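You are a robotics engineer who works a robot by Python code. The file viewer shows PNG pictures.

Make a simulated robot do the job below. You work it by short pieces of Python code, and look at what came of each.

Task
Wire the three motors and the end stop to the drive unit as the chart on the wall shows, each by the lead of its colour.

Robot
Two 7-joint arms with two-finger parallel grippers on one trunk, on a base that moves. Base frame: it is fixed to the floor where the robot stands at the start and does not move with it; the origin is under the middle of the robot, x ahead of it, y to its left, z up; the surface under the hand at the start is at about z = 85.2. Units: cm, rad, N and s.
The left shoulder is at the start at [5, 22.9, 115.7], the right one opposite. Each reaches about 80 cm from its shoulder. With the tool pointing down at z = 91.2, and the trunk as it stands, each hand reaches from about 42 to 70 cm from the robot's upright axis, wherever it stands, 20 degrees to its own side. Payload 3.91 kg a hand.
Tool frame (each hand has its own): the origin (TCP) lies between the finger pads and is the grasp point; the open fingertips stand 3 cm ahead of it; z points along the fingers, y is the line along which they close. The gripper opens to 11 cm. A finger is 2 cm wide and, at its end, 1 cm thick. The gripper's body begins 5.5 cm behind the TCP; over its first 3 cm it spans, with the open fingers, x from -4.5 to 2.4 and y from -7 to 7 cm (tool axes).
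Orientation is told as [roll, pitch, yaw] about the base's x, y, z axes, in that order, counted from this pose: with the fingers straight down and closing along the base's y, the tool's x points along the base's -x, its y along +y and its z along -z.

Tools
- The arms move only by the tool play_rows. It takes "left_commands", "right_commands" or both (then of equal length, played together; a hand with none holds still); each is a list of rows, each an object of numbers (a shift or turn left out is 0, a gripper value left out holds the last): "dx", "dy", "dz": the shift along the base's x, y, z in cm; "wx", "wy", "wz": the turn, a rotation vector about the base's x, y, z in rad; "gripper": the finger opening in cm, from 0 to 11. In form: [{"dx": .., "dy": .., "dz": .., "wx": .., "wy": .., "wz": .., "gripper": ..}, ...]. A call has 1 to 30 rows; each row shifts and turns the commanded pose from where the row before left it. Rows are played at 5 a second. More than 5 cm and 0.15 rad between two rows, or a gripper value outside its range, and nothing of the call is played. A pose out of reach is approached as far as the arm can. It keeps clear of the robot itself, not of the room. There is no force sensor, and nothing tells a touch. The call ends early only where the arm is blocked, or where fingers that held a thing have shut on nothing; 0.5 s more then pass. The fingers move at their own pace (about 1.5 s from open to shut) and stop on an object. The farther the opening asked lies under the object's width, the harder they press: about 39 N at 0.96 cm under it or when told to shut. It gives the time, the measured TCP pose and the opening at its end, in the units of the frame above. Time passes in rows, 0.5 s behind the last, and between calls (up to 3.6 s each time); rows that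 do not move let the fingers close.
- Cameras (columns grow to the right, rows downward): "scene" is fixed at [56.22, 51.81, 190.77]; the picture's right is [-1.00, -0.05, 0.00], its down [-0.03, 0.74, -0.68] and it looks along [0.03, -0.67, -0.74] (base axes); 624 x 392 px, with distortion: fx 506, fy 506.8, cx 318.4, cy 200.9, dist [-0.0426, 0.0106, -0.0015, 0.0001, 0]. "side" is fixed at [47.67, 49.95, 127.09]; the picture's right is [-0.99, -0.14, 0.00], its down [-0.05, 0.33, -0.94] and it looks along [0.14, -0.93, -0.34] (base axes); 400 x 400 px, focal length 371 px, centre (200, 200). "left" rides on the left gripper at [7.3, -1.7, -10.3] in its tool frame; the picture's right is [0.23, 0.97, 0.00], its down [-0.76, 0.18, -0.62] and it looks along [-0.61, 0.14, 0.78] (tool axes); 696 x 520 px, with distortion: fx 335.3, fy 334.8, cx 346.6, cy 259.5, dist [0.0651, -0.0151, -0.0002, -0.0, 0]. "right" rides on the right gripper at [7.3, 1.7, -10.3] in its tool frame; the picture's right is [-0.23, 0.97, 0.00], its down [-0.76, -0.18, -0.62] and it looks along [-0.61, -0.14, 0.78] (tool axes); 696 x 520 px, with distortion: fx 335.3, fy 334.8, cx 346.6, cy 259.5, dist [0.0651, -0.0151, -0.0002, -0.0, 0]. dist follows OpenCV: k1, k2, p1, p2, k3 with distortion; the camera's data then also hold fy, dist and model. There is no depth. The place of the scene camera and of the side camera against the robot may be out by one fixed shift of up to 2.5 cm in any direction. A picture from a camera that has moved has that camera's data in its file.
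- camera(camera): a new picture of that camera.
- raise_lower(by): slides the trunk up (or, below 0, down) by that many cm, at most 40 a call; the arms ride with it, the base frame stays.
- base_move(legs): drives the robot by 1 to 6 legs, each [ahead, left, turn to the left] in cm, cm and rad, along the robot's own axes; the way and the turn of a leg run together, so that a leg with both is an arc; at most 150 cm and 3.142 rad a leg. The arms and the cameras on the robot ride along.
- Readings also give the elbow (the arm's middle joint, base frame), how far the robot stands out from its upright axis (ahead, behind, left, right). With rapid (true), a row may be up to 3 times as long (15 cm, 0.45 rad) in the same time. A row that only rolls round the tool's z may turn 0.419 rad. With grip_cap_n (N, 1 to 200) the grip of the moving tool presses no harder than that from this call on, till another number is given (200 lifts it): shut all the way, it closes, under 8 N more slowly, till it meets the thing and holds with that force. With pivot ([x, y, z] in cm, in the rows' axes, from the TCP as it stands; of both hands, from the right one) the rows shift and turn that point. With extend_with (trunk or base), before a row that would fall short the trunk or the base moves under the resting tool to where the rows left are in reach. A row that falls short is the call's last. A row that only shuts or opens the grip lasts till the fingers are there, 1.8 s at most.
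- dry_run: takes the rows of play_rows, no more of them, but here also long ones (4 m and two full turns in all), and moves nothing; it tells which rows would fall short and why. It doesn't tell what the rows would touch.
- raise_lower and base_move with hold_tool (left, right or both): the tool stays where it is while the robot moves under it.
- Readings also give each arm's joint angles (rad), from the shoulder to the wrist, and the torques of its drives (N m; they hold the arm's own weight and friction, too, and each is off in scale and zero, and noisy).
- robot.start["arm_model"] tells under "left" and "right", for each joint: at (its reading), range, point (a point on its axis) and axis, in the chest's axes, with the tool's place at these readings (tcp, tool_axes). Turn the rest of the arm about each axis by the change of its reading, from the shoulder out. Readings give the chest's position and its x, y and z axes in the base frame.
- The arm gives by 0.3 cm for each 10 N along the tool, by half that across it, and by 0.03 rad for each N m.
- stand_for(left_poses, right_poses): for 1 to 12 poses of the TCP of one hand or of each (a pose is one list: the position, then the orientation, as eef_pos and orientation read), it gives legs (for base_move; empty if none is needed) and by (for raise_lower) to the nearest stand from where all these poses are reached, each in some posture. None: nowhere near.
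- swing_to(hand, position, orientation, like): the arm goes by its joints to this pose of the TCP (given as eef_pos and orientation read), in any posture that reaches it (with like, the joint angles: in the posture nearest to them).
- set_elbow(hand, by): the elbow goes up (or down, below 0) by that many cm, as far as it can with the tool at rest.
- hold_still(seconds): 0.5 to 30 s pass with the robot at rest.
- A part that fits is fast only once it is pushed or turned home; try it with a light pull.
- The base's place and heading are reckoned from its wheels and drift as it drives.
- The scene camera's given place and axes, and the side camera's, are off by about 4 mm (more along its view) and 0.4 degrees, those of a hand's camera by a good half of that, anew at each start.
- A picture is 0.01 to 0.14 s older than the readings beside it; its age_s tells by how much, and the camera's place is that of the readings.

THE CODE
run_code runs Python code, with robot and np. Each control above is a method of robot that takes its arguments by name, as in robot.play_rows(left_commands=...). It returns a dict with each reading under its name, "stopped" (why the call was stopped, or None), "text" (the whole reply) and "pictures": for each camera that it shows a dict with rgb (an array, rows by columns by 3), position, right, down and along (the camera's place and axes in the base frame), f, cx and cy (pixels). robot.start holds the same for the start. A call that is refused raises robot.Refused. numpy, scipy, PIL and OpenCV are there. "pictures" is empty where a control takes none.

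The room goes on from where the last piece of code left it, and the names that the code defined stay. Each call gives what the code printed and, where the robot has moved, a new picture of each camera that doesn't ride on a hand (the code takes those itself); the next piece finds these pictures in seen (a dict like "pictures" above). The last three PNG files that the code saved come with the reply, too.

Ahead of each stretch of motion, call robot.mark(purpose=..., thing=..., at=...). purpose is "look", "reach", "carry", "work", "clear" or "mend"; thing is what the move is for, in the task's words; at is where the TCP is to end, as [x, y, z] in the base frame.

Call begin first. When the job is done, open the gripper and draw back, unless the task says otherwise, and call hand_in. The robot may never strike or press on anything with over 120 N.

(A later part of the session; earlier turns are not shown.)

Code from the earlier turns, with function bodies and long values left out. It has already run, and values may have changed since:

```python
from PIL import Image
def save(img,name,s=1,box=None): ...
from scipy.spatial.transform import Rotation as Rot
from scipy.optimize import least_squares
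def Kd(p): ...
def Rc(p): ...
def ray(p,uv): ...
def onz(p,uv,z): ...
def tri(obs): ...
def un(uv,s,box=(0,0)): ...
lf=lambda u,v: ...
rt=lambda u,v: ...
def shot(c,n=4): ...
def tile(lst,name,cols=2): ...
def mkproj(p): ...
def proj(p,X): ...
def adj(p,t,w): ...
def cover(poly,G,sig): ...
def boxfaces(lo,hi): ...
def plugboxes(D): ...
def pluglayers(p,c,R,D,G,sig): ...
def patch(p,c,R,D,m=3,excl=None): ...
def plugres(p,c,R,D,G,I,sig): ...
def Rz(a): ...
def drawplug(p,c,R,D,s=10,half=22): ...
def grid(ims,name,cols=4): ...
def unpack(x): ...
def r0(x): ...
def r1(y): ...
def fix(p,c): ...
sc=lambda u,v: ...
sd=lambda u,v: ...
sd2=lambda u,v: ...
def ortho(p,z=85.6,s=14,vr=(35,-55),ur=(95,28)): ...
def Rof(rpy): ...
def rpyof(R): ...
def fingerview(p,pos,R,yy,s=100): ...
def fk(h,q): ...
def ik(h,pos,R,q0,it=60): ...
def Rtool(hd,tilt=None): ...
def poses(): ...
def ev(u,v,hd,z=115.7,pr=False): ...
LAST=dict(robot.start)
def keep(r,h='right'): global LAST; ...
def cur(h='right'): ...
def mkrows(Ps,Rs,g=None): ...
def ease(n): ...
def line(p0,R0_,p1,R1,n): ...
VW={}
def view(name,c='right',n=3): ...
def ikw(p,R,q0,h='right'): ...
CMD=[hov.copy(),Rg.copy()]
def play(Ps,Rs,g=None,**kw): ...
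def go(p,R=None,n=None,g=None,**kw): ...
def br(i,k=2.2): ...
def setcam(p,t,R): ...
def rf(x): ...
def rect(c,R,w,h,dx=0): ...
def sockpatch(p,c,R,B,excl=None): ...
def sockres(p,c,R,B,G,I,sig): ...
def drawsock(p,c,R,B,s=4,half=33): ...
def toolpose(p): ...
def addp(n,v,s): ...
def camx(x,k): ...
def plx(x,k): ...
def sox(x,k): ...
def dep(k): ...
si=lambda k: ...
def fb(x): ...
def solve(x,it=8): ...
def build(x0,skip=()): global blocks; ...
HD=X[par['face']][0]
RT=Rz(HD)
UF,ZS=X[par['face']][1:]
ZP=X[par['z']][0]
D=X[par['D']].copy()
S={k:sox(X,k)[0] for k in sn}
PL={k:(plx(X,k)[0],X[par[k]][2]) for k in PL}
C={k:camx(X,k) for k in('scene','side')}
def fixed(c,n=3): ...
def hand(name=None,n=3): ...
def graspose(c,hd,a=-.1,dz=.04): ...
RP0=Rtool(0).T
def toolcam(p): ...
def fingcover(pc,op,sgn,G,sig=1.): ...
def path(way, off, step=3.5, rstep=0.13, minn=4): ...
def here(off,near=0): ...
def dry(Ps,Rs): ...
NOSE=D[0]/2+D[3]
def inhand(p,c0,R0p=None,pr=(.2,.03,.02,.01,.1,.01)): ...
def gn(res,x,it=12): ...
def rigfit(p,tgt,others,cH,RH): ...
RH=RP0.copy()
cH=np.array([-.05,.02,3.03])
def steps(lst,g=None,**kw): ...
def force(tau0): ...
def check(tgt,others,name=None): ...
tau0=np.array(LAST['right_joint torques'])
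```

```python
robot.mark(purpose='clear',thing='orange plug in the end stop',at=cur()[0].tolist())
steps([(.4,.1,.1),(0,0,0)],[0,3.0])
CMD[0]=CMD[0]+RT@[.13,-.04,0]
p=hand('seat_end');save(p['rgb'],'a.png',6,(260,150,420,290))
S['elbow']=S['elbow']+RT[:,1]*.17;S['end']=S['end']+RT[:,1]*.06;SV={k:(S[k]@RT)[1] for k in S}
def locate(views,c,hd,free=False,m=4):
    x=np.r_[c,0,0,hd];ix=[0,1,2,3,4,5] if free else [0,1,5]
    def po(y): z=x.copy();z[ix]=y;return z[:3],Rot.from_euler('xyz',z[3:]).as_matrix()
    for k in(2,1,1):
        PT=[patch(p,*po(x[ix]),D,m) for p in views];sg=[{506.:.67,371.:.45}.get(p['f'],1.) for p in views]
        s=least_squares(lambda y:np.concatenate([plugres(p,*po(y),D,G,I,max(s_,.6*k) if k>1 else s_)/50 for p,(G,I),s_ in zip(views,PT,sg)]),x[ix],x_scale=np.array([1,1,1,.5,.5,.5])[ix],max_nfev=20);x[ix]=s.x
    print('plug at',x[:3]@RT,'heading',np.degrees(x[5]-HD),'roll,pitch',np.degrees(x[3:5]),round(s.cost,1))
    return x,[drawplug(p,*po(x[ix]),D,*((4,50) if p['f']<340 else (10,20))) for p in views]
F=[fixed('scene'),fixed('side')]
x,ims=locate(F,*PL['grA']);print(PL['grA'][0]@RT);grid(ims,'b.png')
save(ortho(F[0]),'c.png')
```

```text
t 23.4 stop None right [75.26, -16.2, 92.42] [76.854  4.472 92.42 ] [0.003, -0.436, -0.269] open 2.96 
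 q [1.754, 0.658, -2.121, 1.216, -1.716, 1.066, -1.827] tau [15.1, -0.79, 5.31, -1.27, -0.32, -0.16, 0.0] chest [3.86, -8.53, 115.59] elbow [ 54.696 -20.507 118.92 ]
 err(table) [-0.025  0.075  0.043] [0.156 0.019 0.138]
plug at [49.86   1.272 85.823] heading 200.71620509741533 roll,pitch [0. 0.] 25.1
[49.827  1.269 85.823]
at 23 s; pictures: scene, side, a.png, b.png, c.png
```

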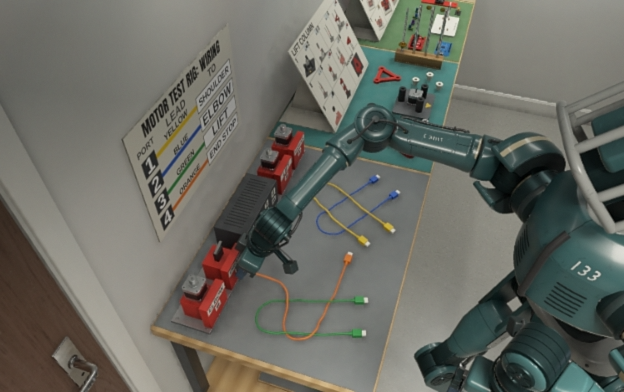

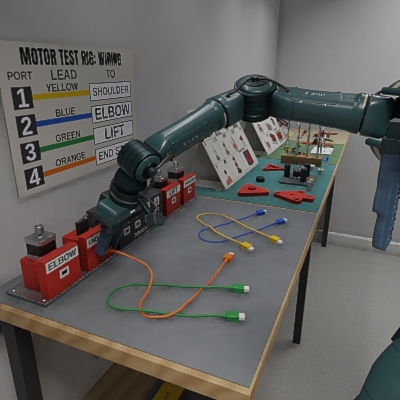

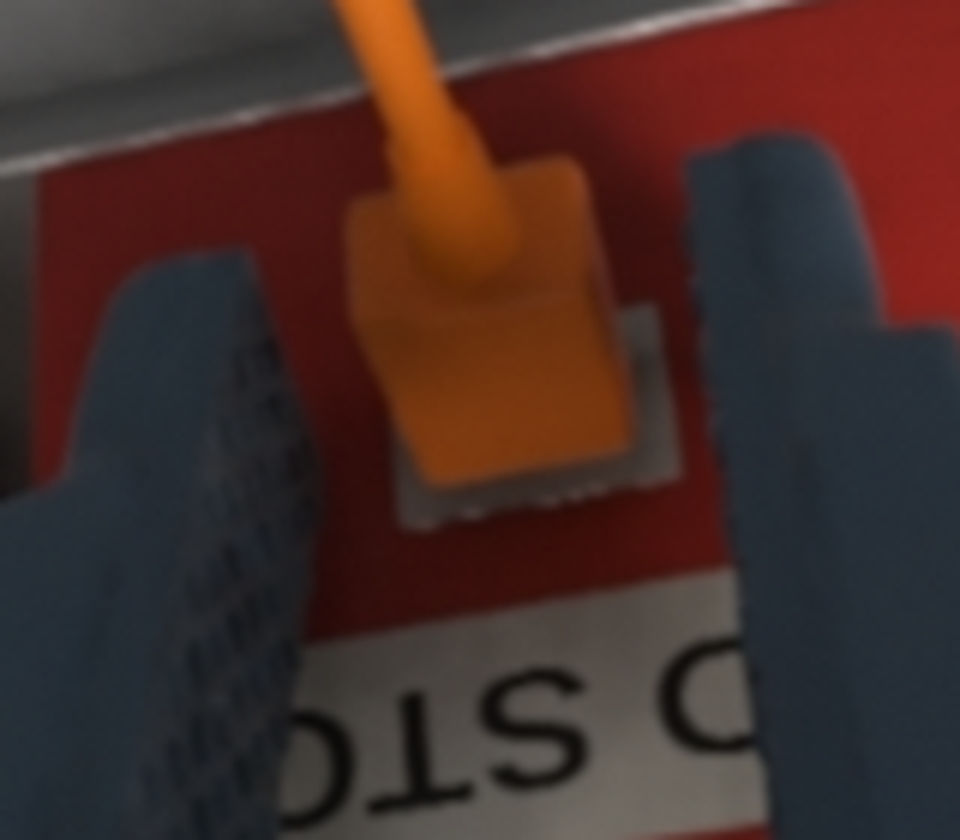

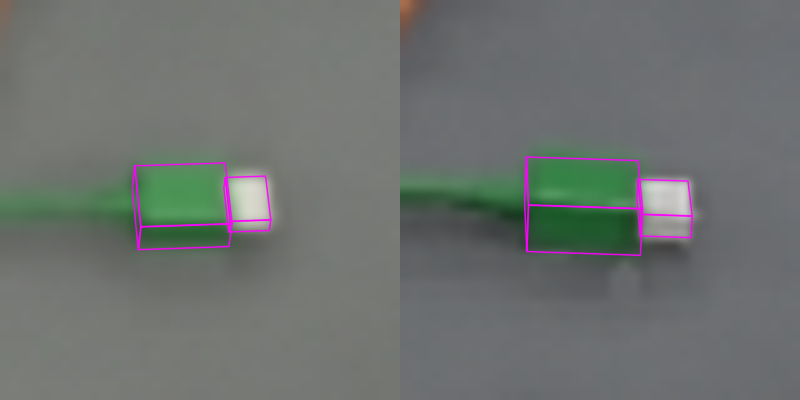

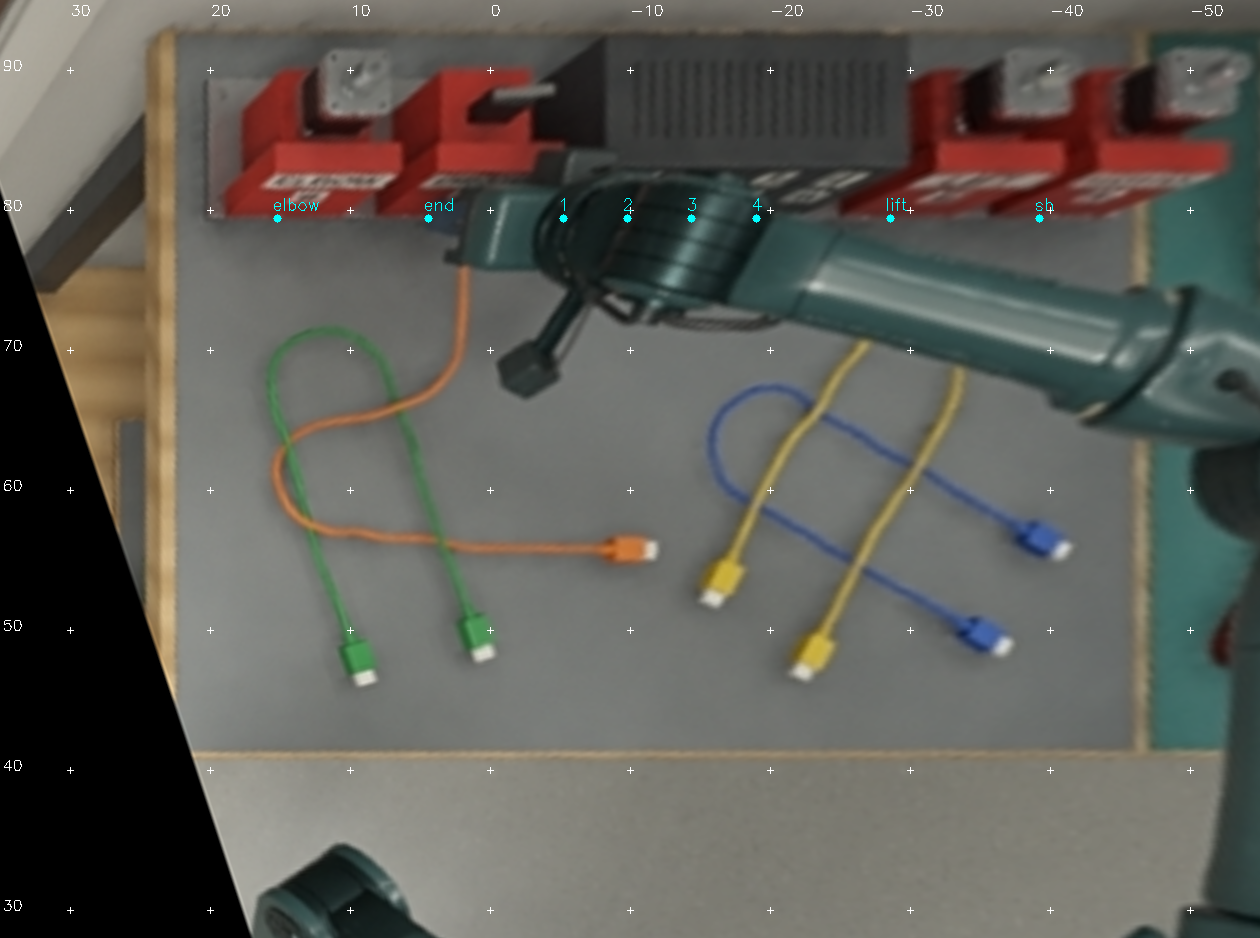

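```python
TIP=np.array([0,0,3.])
def fetch(x,hdeg,via,thing,op=3.2,a=-.1,dz=.04,stop=0):
    hd=HD+np.radians(hdeg);tip=(x[:3]+Rz(hd)@[a,0,dz])@RT
    way=[here(TIP,via[0][3] if via else hdeg)]+via+[(tip[0],tip[1],tip[2]+3.5,hdeg)]
    if not stop: way.append((*tip,hdeg))
    Ps,Rs=path(way,TIP);g=[op]*(len(Ps)-1)
    if not dry(Ps,Rs): return None
    robot.mark(purpose='reach',thing=thing,at=(RT@tip-Rs[-1]@TIP).tolist())
    if not stop: Ps=Ps+[Ps[-1]]*2;Rs=Rs+[Rs[-1]]*2;g+=[op,0]
    return play(Ps,Rs,g)
def gripped(x):
    global cH,RH
    p=hand();t=p['t'].copy();t[2]=.5*t[2]+.5*CMD[0][2];c0=(x[:3]-t)@p['R'];print('expected',c0);c0[1]=0.02
    cH,R_,im=inhand(p,c0,pr=(.2,.03,.02,.01,.03,.01));RH=RP0.copy()
    return im
def wrapto(a,near): return (a-near+180)%360-180+near
hdeg=wrapto(np.degrees(x[5]-HD),-160)
r=fetch(x,hdeg,[(77.2,SV['end'],92.5,0),(68,3.5,95.5,-42),(53,1.8,93,-138)],'green lead')
if r:
    im=gripped(x);grid([im,VW['v%d'%(len(VW)-1)]['rgb']],'a.png')
```

```text
29 rows: every row is in reach
t 30.5 stop None right [49.8, -11.94, 88.63] [51.18   1.783 88.63 ] [0.002, -0.435, -3.05] open 1.58 
 q [1.74, 0.716, -2.133, 1.63, -1.052, 1.326, 1.009] tau [13.51, -0.53, 5.22, -0.73, 0.23, 0.14, 0.03] chest [3.93, -8.55, 115.72] elbow [ 54.671 -22.101 118.57 ]
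 err(table) [0.041 0.027 0.049] [-0.07  -0.108  0.058]
expected [-0.038 -0.058  3.094]
in hand [-0.089  0.018  3.119] d(plug axes) [ 0.057 -0.002 -0.001] rot [ 0.208  2.531 -0.084] sd [0.032 0.013 0.019 0.009 0.007 0.007] 57
at 31 s; pictures: scene, side, a.png
```

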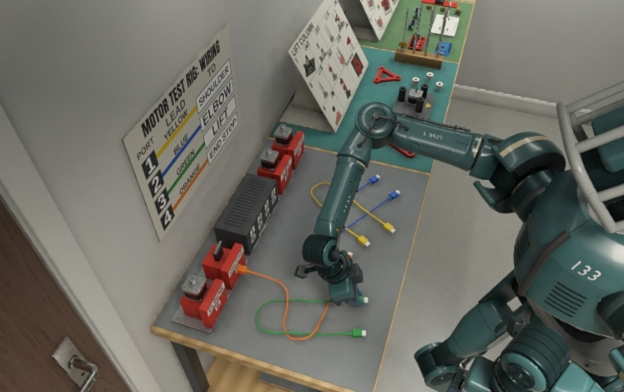

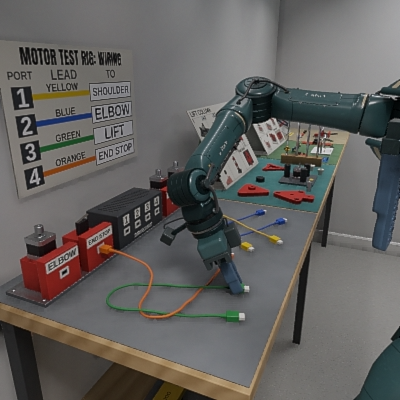

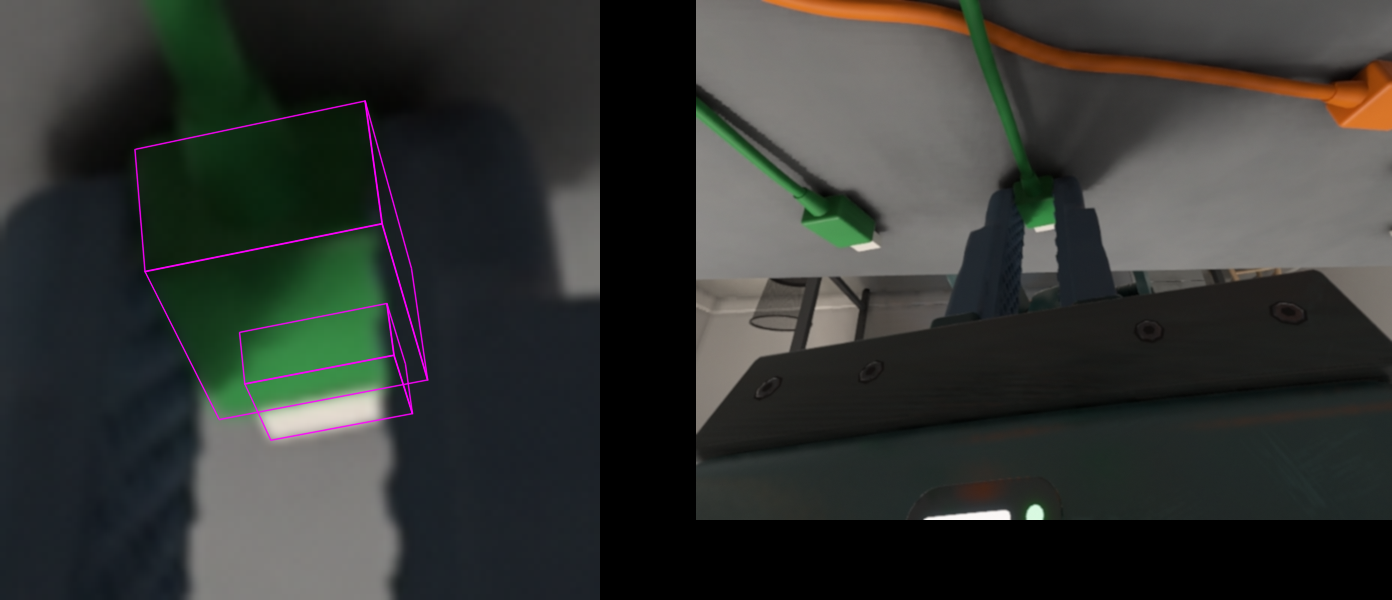

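```python
OCC={'end'}
def near(tgt): return [k for k in S if k!=tgt and k not in OCC and -20<SV[k]-SV[tgt]<15.5]
def bring(tgt,via,thing,off=.9):
    global tau0
    h=here(cH,via[0][3]);Ps,Rs=path([h]+via+[(UF-NOSE-off,SV[tgt]+.03,ZS-.02,0)],cH)
    if not dry(Ps,Rs): return None
    robot.mark(purpose='carry',thing=thing,at=Ps[-1].tolist())
    r=play(Ps,Rs);tau0=np.array(LAST['right_joint torques'])
    e=check(tgt,near(tgt));save(VW['v%d'%(len(VW)-1)]['rgb'],'a.png',1.5);return e
e=bring('3',[(50.2,.8,89.5,-154),(56,-8,93,-100),(67,-13.6,91,-30)],'green lead to port 3')
```

```text
23 rows: every row is in reach
t 35.7 stop None right [68.56, -33.77, 92.44] [ 75.086 -14.249  92.44 ] [0.002, -0.441, -0.273] open 1.58 
 q [1.873, 1.255, -2.138, 1.665, -1.927, 1.087, -1.941] tau [10.67, -2.44, 6.52, -0.46, -0.4, -0.13, 0.02] chest [3.94, -8.55, 115.72] elbow [ 50.726 -38.395 118.12 ]
 err(table) [ 0.047  0.154 -0.037] [ 0.103 -0.268 -0.115]
in hand [-0.031 -0.     3.092] d(plug axes) [-0.064 -0.018 -0.001] rot [ 0.206  1.679 -1.339] sd [0.028 0.008 0.019 0.008 0.006 0.004] 136
rig ['3', '1', '2', '4', 'lift'] [ 0.141  0.098 -0.126] [-0.101 -0.155 -0.207] [-0.004  0.095  0.042 -0.035 -0.082] sd [0.023 0.019 0.014] 131
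socket - nose (table axes) [ 0.965 -0.02  -0.177] turn [-0.202  0.058 -0.09 ]
at 36 s; pictures: scene, side, b.png, a.png
```

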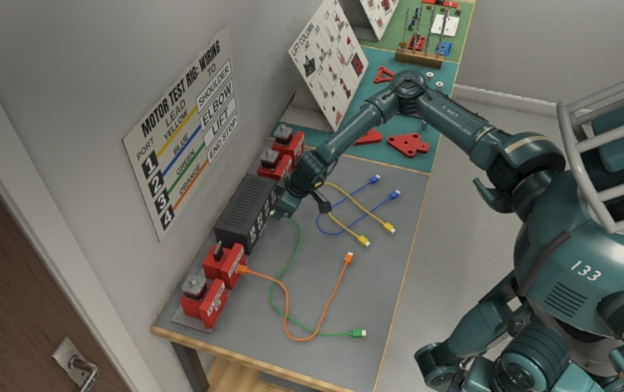

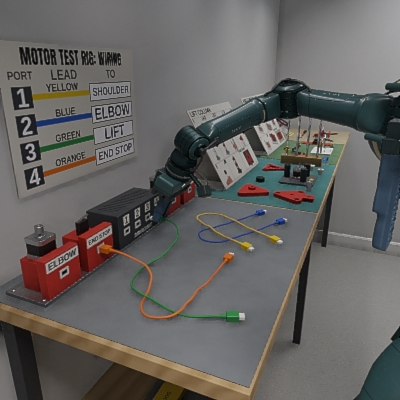

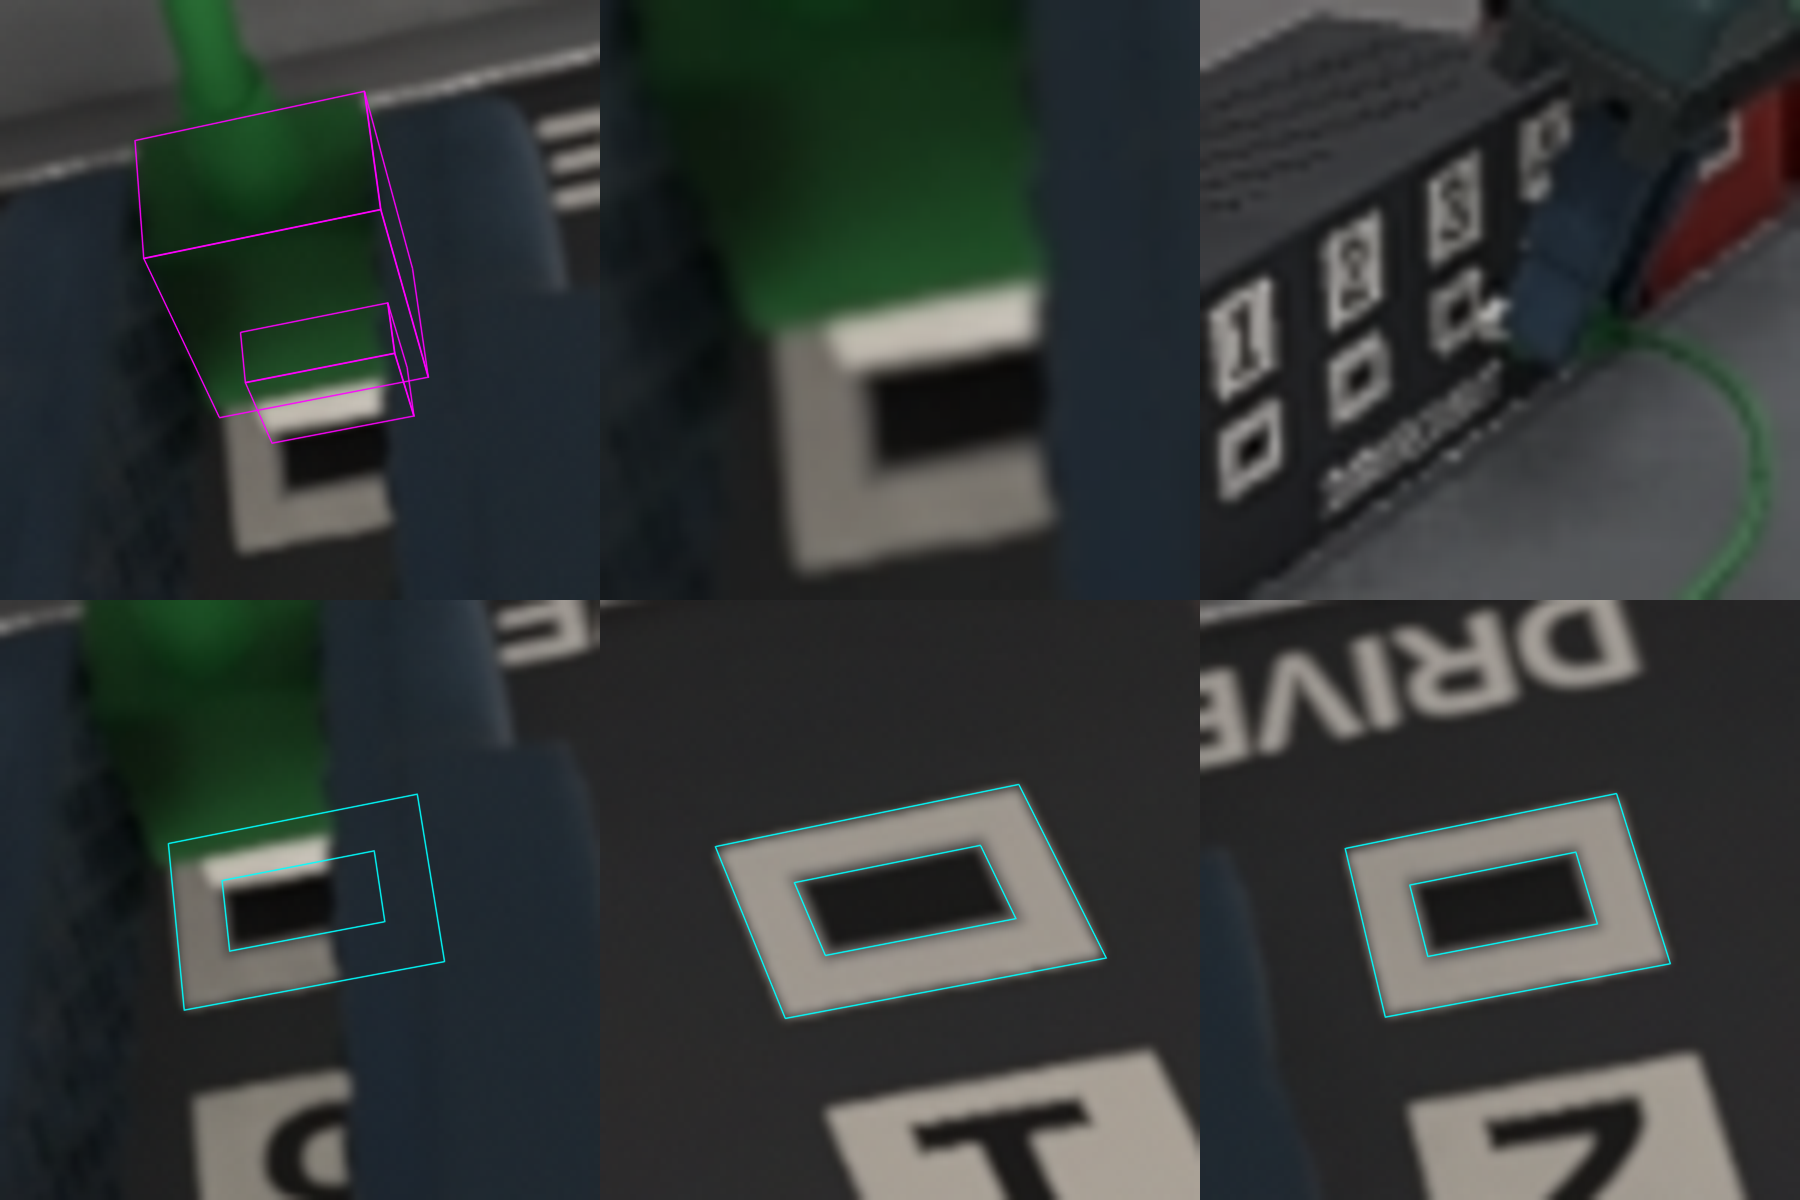

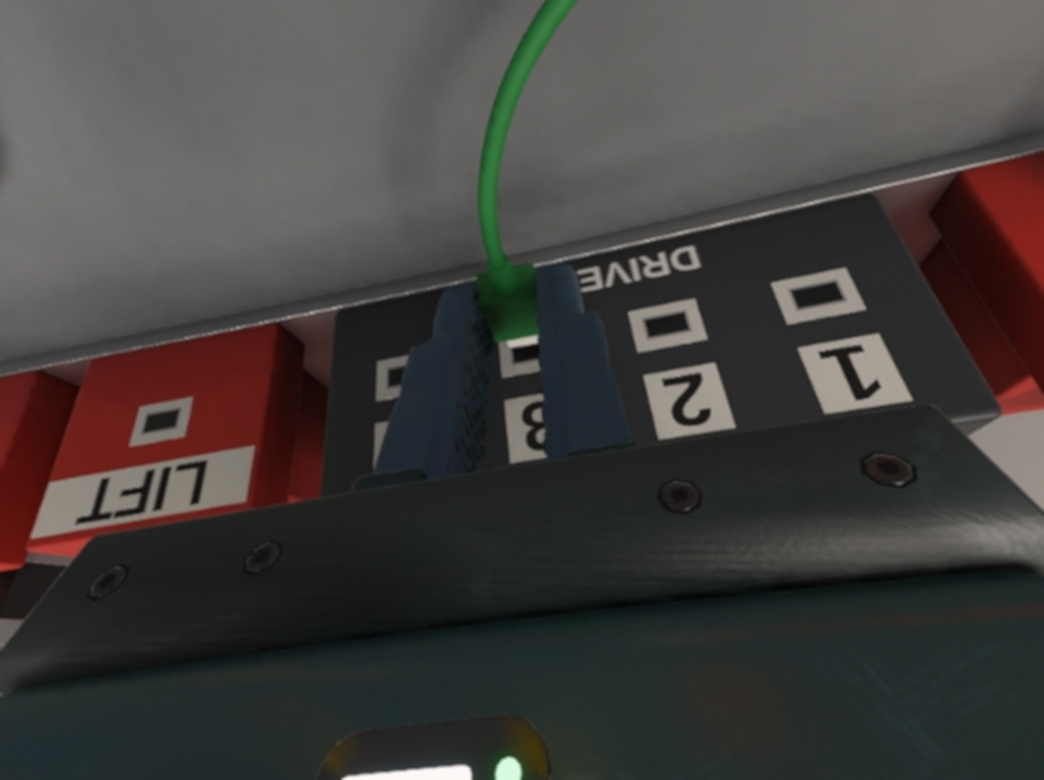

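```python
def push(tgt,du,dv,dz,thing,over=1.2):
    a=du-.25;rest=.25+.857+over
    robot.mark(purpose='work',thing=thing,at=(CMD[0]+RT@[du+.857,dv,dz]).tolist())
    steps([(a*.5,dv,dz),(a*.5,0,0)]+[(rest*k,0,0) for k in(.1,.14,.2,.22,.2,.14)]);force(tau0)
    return check(tgt,near(tgt))
e=push('3',e[0],.04,-.03,'green plug into port 3')
```

```text
t 37.7 stop None right [70.31, -34.21, 92.59] [ 76.89  -14.206  92.59 ] [-0.004, -0.414, -0.268] open 1.58 
 q [1.845, 1.201, -2.122, 1.545, -1.848, 1.07, -2.03] tau [14.68, -2.57, 8.59, -7.31, -3.13, -2.54, 0.02] chest [3.64, -8.41, 115.74] elbow [ 51.207 -36.685 118.31 ]
 err(table) [-1.17   0.157  0.143] [-0.21   1.279  0.028]
force est [24.365  2.044 -3.387]
in hand [-0.043  0.055  3.095] d(plug axes) [-0.052  0.037  0.002] rot [ 0.556  2.858 -0.47 ] sd [0.031 0.011 0.019 0.009 0.015 0.008] 80
rig ['3', '1', '2', '4', 'lift'] [ 0.092  0.091 -0.14 ] [-0.157 -0.18  -0.136] [-0.     0.109  0.046 -0.053 -0.087] sd [0.018 0.022 0.013] 163
socket - nose (table axes) [-0.84  -0.05  -0.168] turn [ 0.087 -1.413 -0.196]
at 38 s; pictures: scene, side, b.png
```

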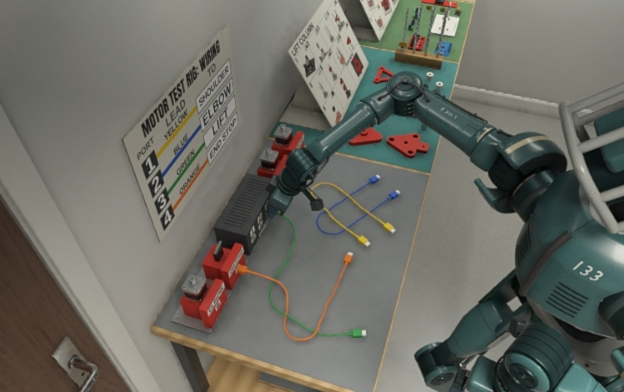

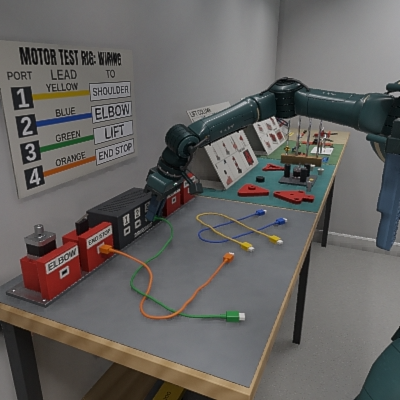

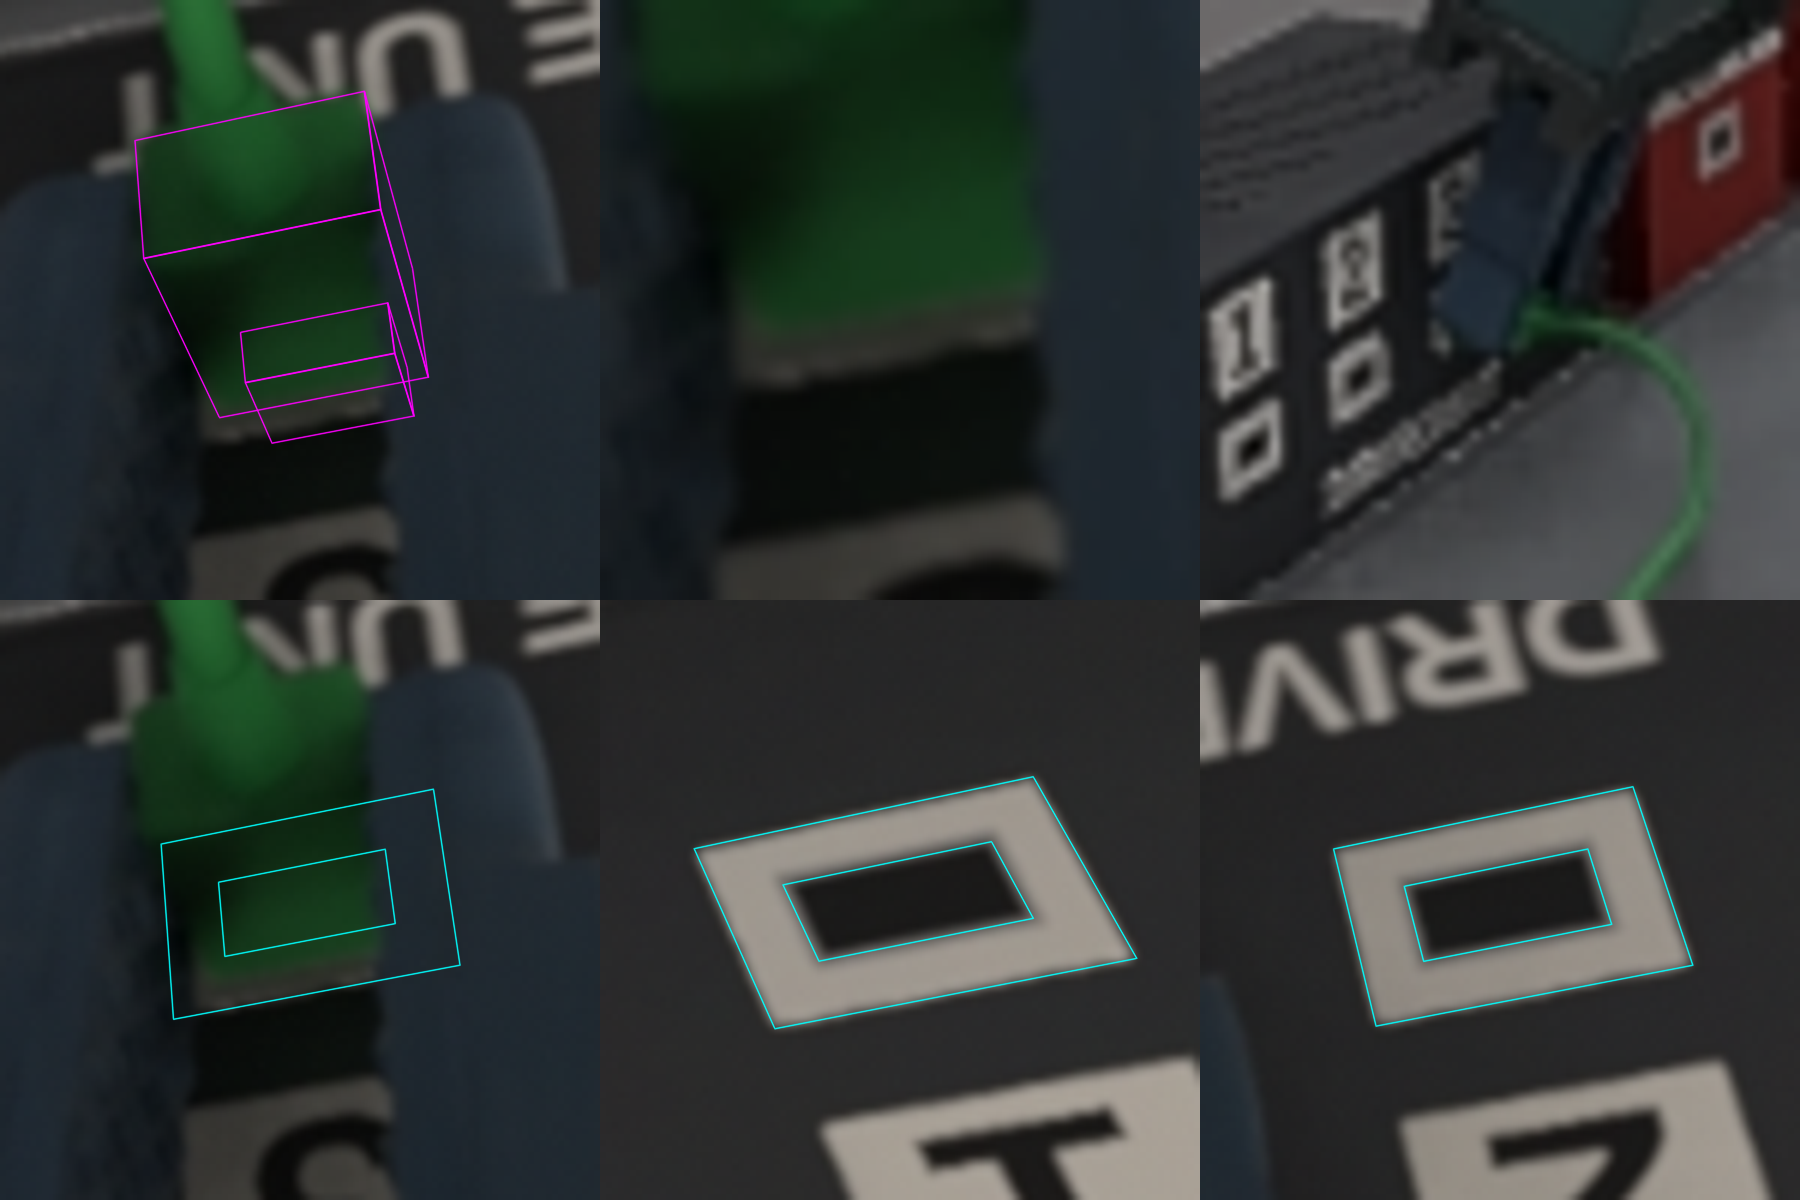

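```python
def tug(tgt,e0,thing,over=1.2,op=2.8):
    robot.mark(purpose='work',thing='light pull on the '+thing,at=cur()[0].tolist())
    steps([(-over*.55,0,0),(-over*.45,0,0),(-.3,0,0)]);Fz=force(tau0)
    p=hand();e,ims=rigfit(p,tgt,near(tgt),cH,RH)
    if e[0]-e0[0]>.16: print('DID NOT HOLD');grid(ims[:3],'b.png');return False
    robot.mark(purpose='clear',thing=thing,at=cur()[0].tolist())
    steps([(.32,0,0),(0,0,0)],[0,op]);OCC.add(tgt)
    p=hand('seat_'+tgt);save(p['rgb'],'a.png',5,(230,140,450,300));return True
def find(k,guess=None,free=False):
    F=[fixed('scene'),fixed('side')]
    c,hd=PL[k] if guess is None else (RT@[guess[0],guess[1],ZP],HD+np.radians(guess[2]))
    x,ims=locate(F,c,hd,free);grid(ims,'b.png');save(ortho(F[0]),'c.png');return x
ok=tug('3',e,'green plug in port 3')
x=find('orB',(55.3,-9.3,-90))
```

```text
t 38.7 stop None right [70.25, -34.25, 92.47] [ 76.843 -14.26   92.47 ] [0.003, -0.449, -0.276] open 1.58 
 q [1.85, 1.227, -2.122, 1.597, -1.913, 1.063, -1.974] tau [9.28, -3.18, 5.46, 2.33, 0.94, 0.3, 0.02] chest [4.12, -8.49, 115.78] elbow [ 51.24  -37.329 118.21 ]
 err(table) [0.282 0.103 0.023] [ 0.153 -0.726 -0.262]
force est [-8.286  0.932  0.02 ]
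rig ['3', '1', '2', '4', 'lift'] [ 0.134  0.064 -0.188] [-0.116 -0.209 -0.213] [ 0.     0.113  0.049 -0.054 -0.097] sd [0.019 0.022 0.013] 178
socket - nose (table axes) [-0.823 -0.045 -0.189] turn [-0.269  0.616  0.033]
t 39.6 stop None right [70.18, -34.24, 92.57] [ 76.772 -14.269  92.57 ] [-0.002, -0.433, -0.273] open 2.81 
 q [1.847, 1.216, -2.119, 1.58, -1.885, 1.072, -1.993] tau [10.34, -2.93, 6.07, -0.94, -0.32, -0.21, 0.02] chest [3.99, -8.6, 115.8] elbow [ 50.97  -37.176 117.95 ]
 err(table) [-0.108  0.094  0.123] [-0.104  0.191 -0.212]
plug at [55.676 -9.406 85.823] heading -92.80530949835395 roll,pitch [0. 0.] 20.8
at 40 s; pictures: scene, side, a.png, b.png, c.png
```

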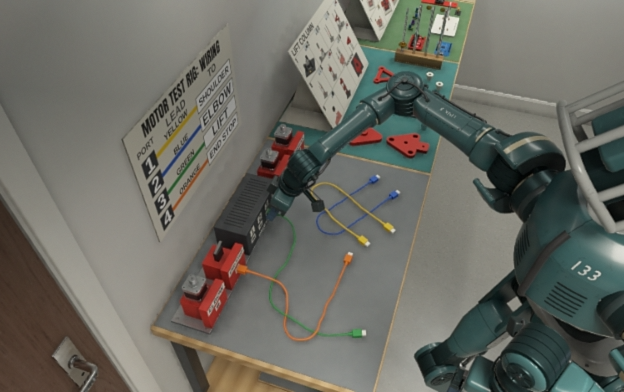

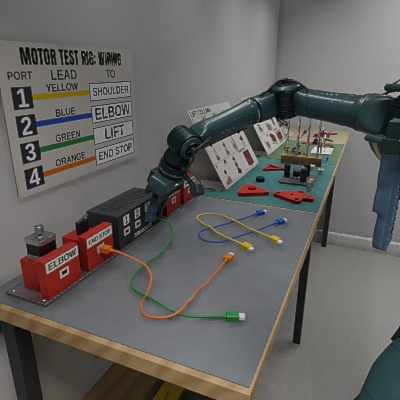

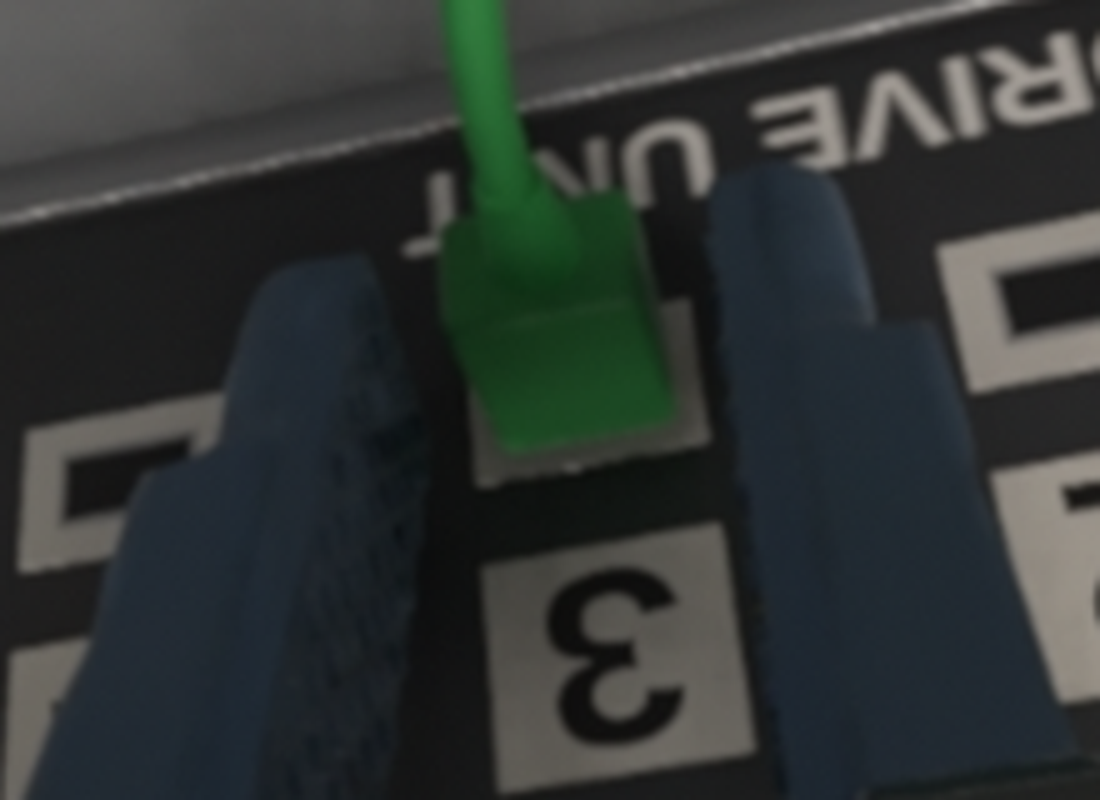

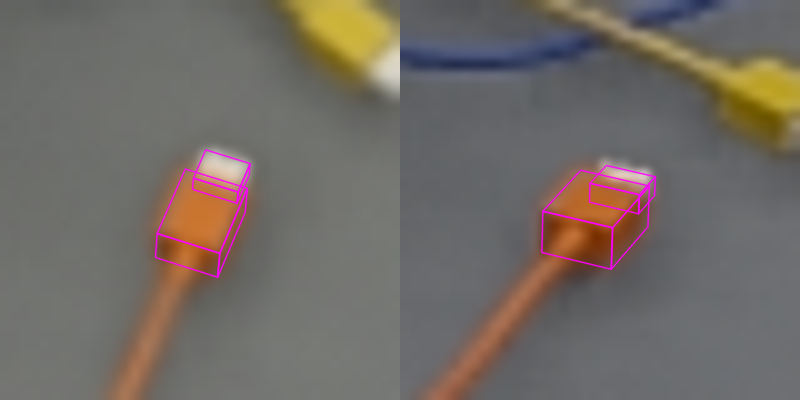

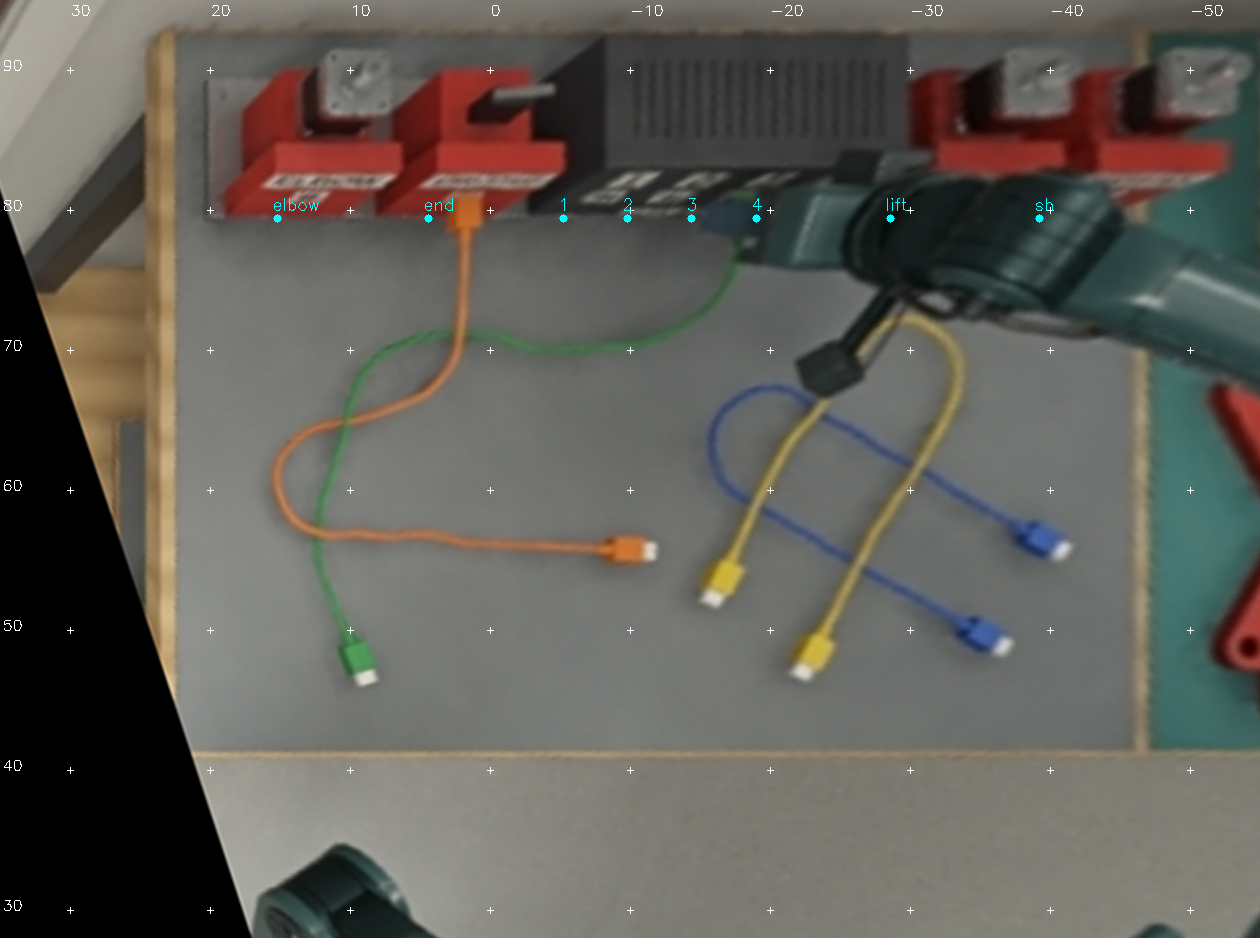

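```python
def check(tgt,others,name=None):
    global E2
    p=hand(name);c2,R2,im2=inhand(p,cH,pr=(.05,.03,.02,.01,.06,.005));e,ims=rigfit(p,tgt,others,cH,RH)
    E2=e-(p['R']@(c2+R2[:,0]*NOSE-cH-RH[:,0]*NOSE))@RT;print('with the plug as seen now',E2)
    u,v=proj(C['side'],S[tgt])[0].astype(int)
    grid([im2,np.array(Image.fromarray(p['rgb']).crop((315,195,375,255)).resize((600,600),Image.BICUBIC)),np.array(Image.fromarray(fixed('side')['rgb']).crop((u-25,v-30,u+35,v+30)).resize((600,600),Image.BICUBIC))]+ims[:3],'b.png',3)
    return e
def bring(tgt,via,thing,off=.9):
    global tau0
    h=here(cH,via[0][3]);Ps,Rs=path([h]+via+[(UF-NOSE-off,SV[tgt]+.05,ZS-.07,0)],cH)
    if not dry(Ps,Rs): return None
    robot.mark(purpose='carry',thing=thing,at=Ps[-1].tolist())
    r=play(Ps,Rs);tau0=np.array(LAST['right_joint torques'])
    e=check(tgt,near(tgt));save(VW['v%d'%(len(VW)-1)]['rgb'],'a.png',1.5);return e
def held(): return 1.5<LAST['right_opening']<1.7 and np.linalg.norm(cH-[-.07,0,3.06])<.35
r=fetch(x,-92.3,[(77.2,SV['3'],92.5,0),(68,-12.5,94.5,-33),(58,-9.9,92.5,-82)],'orange lead',dz=0)
if r:
    im=gripped(x);grid([im],'c.png')
    if held(): e=bring('4',[(56,-9.8,89,-88),(62,-16,91,-52),(69.5,-18.9,90.3,-10)],'orange lead to port 4')
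```

```text
18 rows: every row is in reach
t 44.3 stop None right [51.57, -22.5, 88.47] [55.704 -7.921 88.47 ] [0.003, -0.441, -1.878] open 1.59 
 q [1.717, 0.883, -2.091, 1.836, -1.562, 1.593, 0.056] tau [12.26, -0.76, 4.99, -0.1, -0.04, 0.27, 0.0] chest [4.0, -8.6, 115.78] elbow [ 54.81  -27.137 117.91 ]
 err(table) [-0.027  0.118 -0.071] [-0.273 -0.145  0.25 ]
expected [-0.101 -0.035  3.027]
in hand [-0.3   -0.006  3.122] d(plug axes) [ 0.22  -0.026 -0.002] rot [ 0.128 -0.276  0.415] sd [0.029 0.009 0.019 0.008 0.005 0.005] 52
15 rows: every row is in reach
t 47.9 stop None right [66.97, -38.12, 92.48] [ 74.714 -18.865  92.48 ] [0.001, -0.435, -0.272] open 1.59 
 q [1.888, 1.389, -2.131, 1.702, -1.944, 1.089, -2.039] tau [8.85, -3.17, 6.36, 0.08, -0.42, -0.2, 0.06] chest [3.89, -8.56, 115.78] elbow [ 48.42 -41.42 117.09]
 err(table) [-0.132  0.089  0.139] [ 0.052  0.076 -0.082]
in hand [-0.226 -0.016  3.104] d(plug axes) [-0.074 -0.01  -0.015] rot [-0.402 -2.035 -0.888] sd [0.025 0.007 0.017 0.008 0.005 0.003] 198
rig ['4', '1', '2', 'lift'] [ 0.066  0.055 -0.034] [-0.068 -0.159 -0.191] [-0.042  0.106  0.045 -0.1  ] sd [0.025 0.021 0.014] 143
socket - nose (table axes) [ 1.105 -0.062 -0.081] turn [-0.094 -0.272 -0.098]
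with the plug as seen now [ 1.18  -0.021 -0.139]
at 48 s; pictures: scene, side, c.png, b.png, a.png
```

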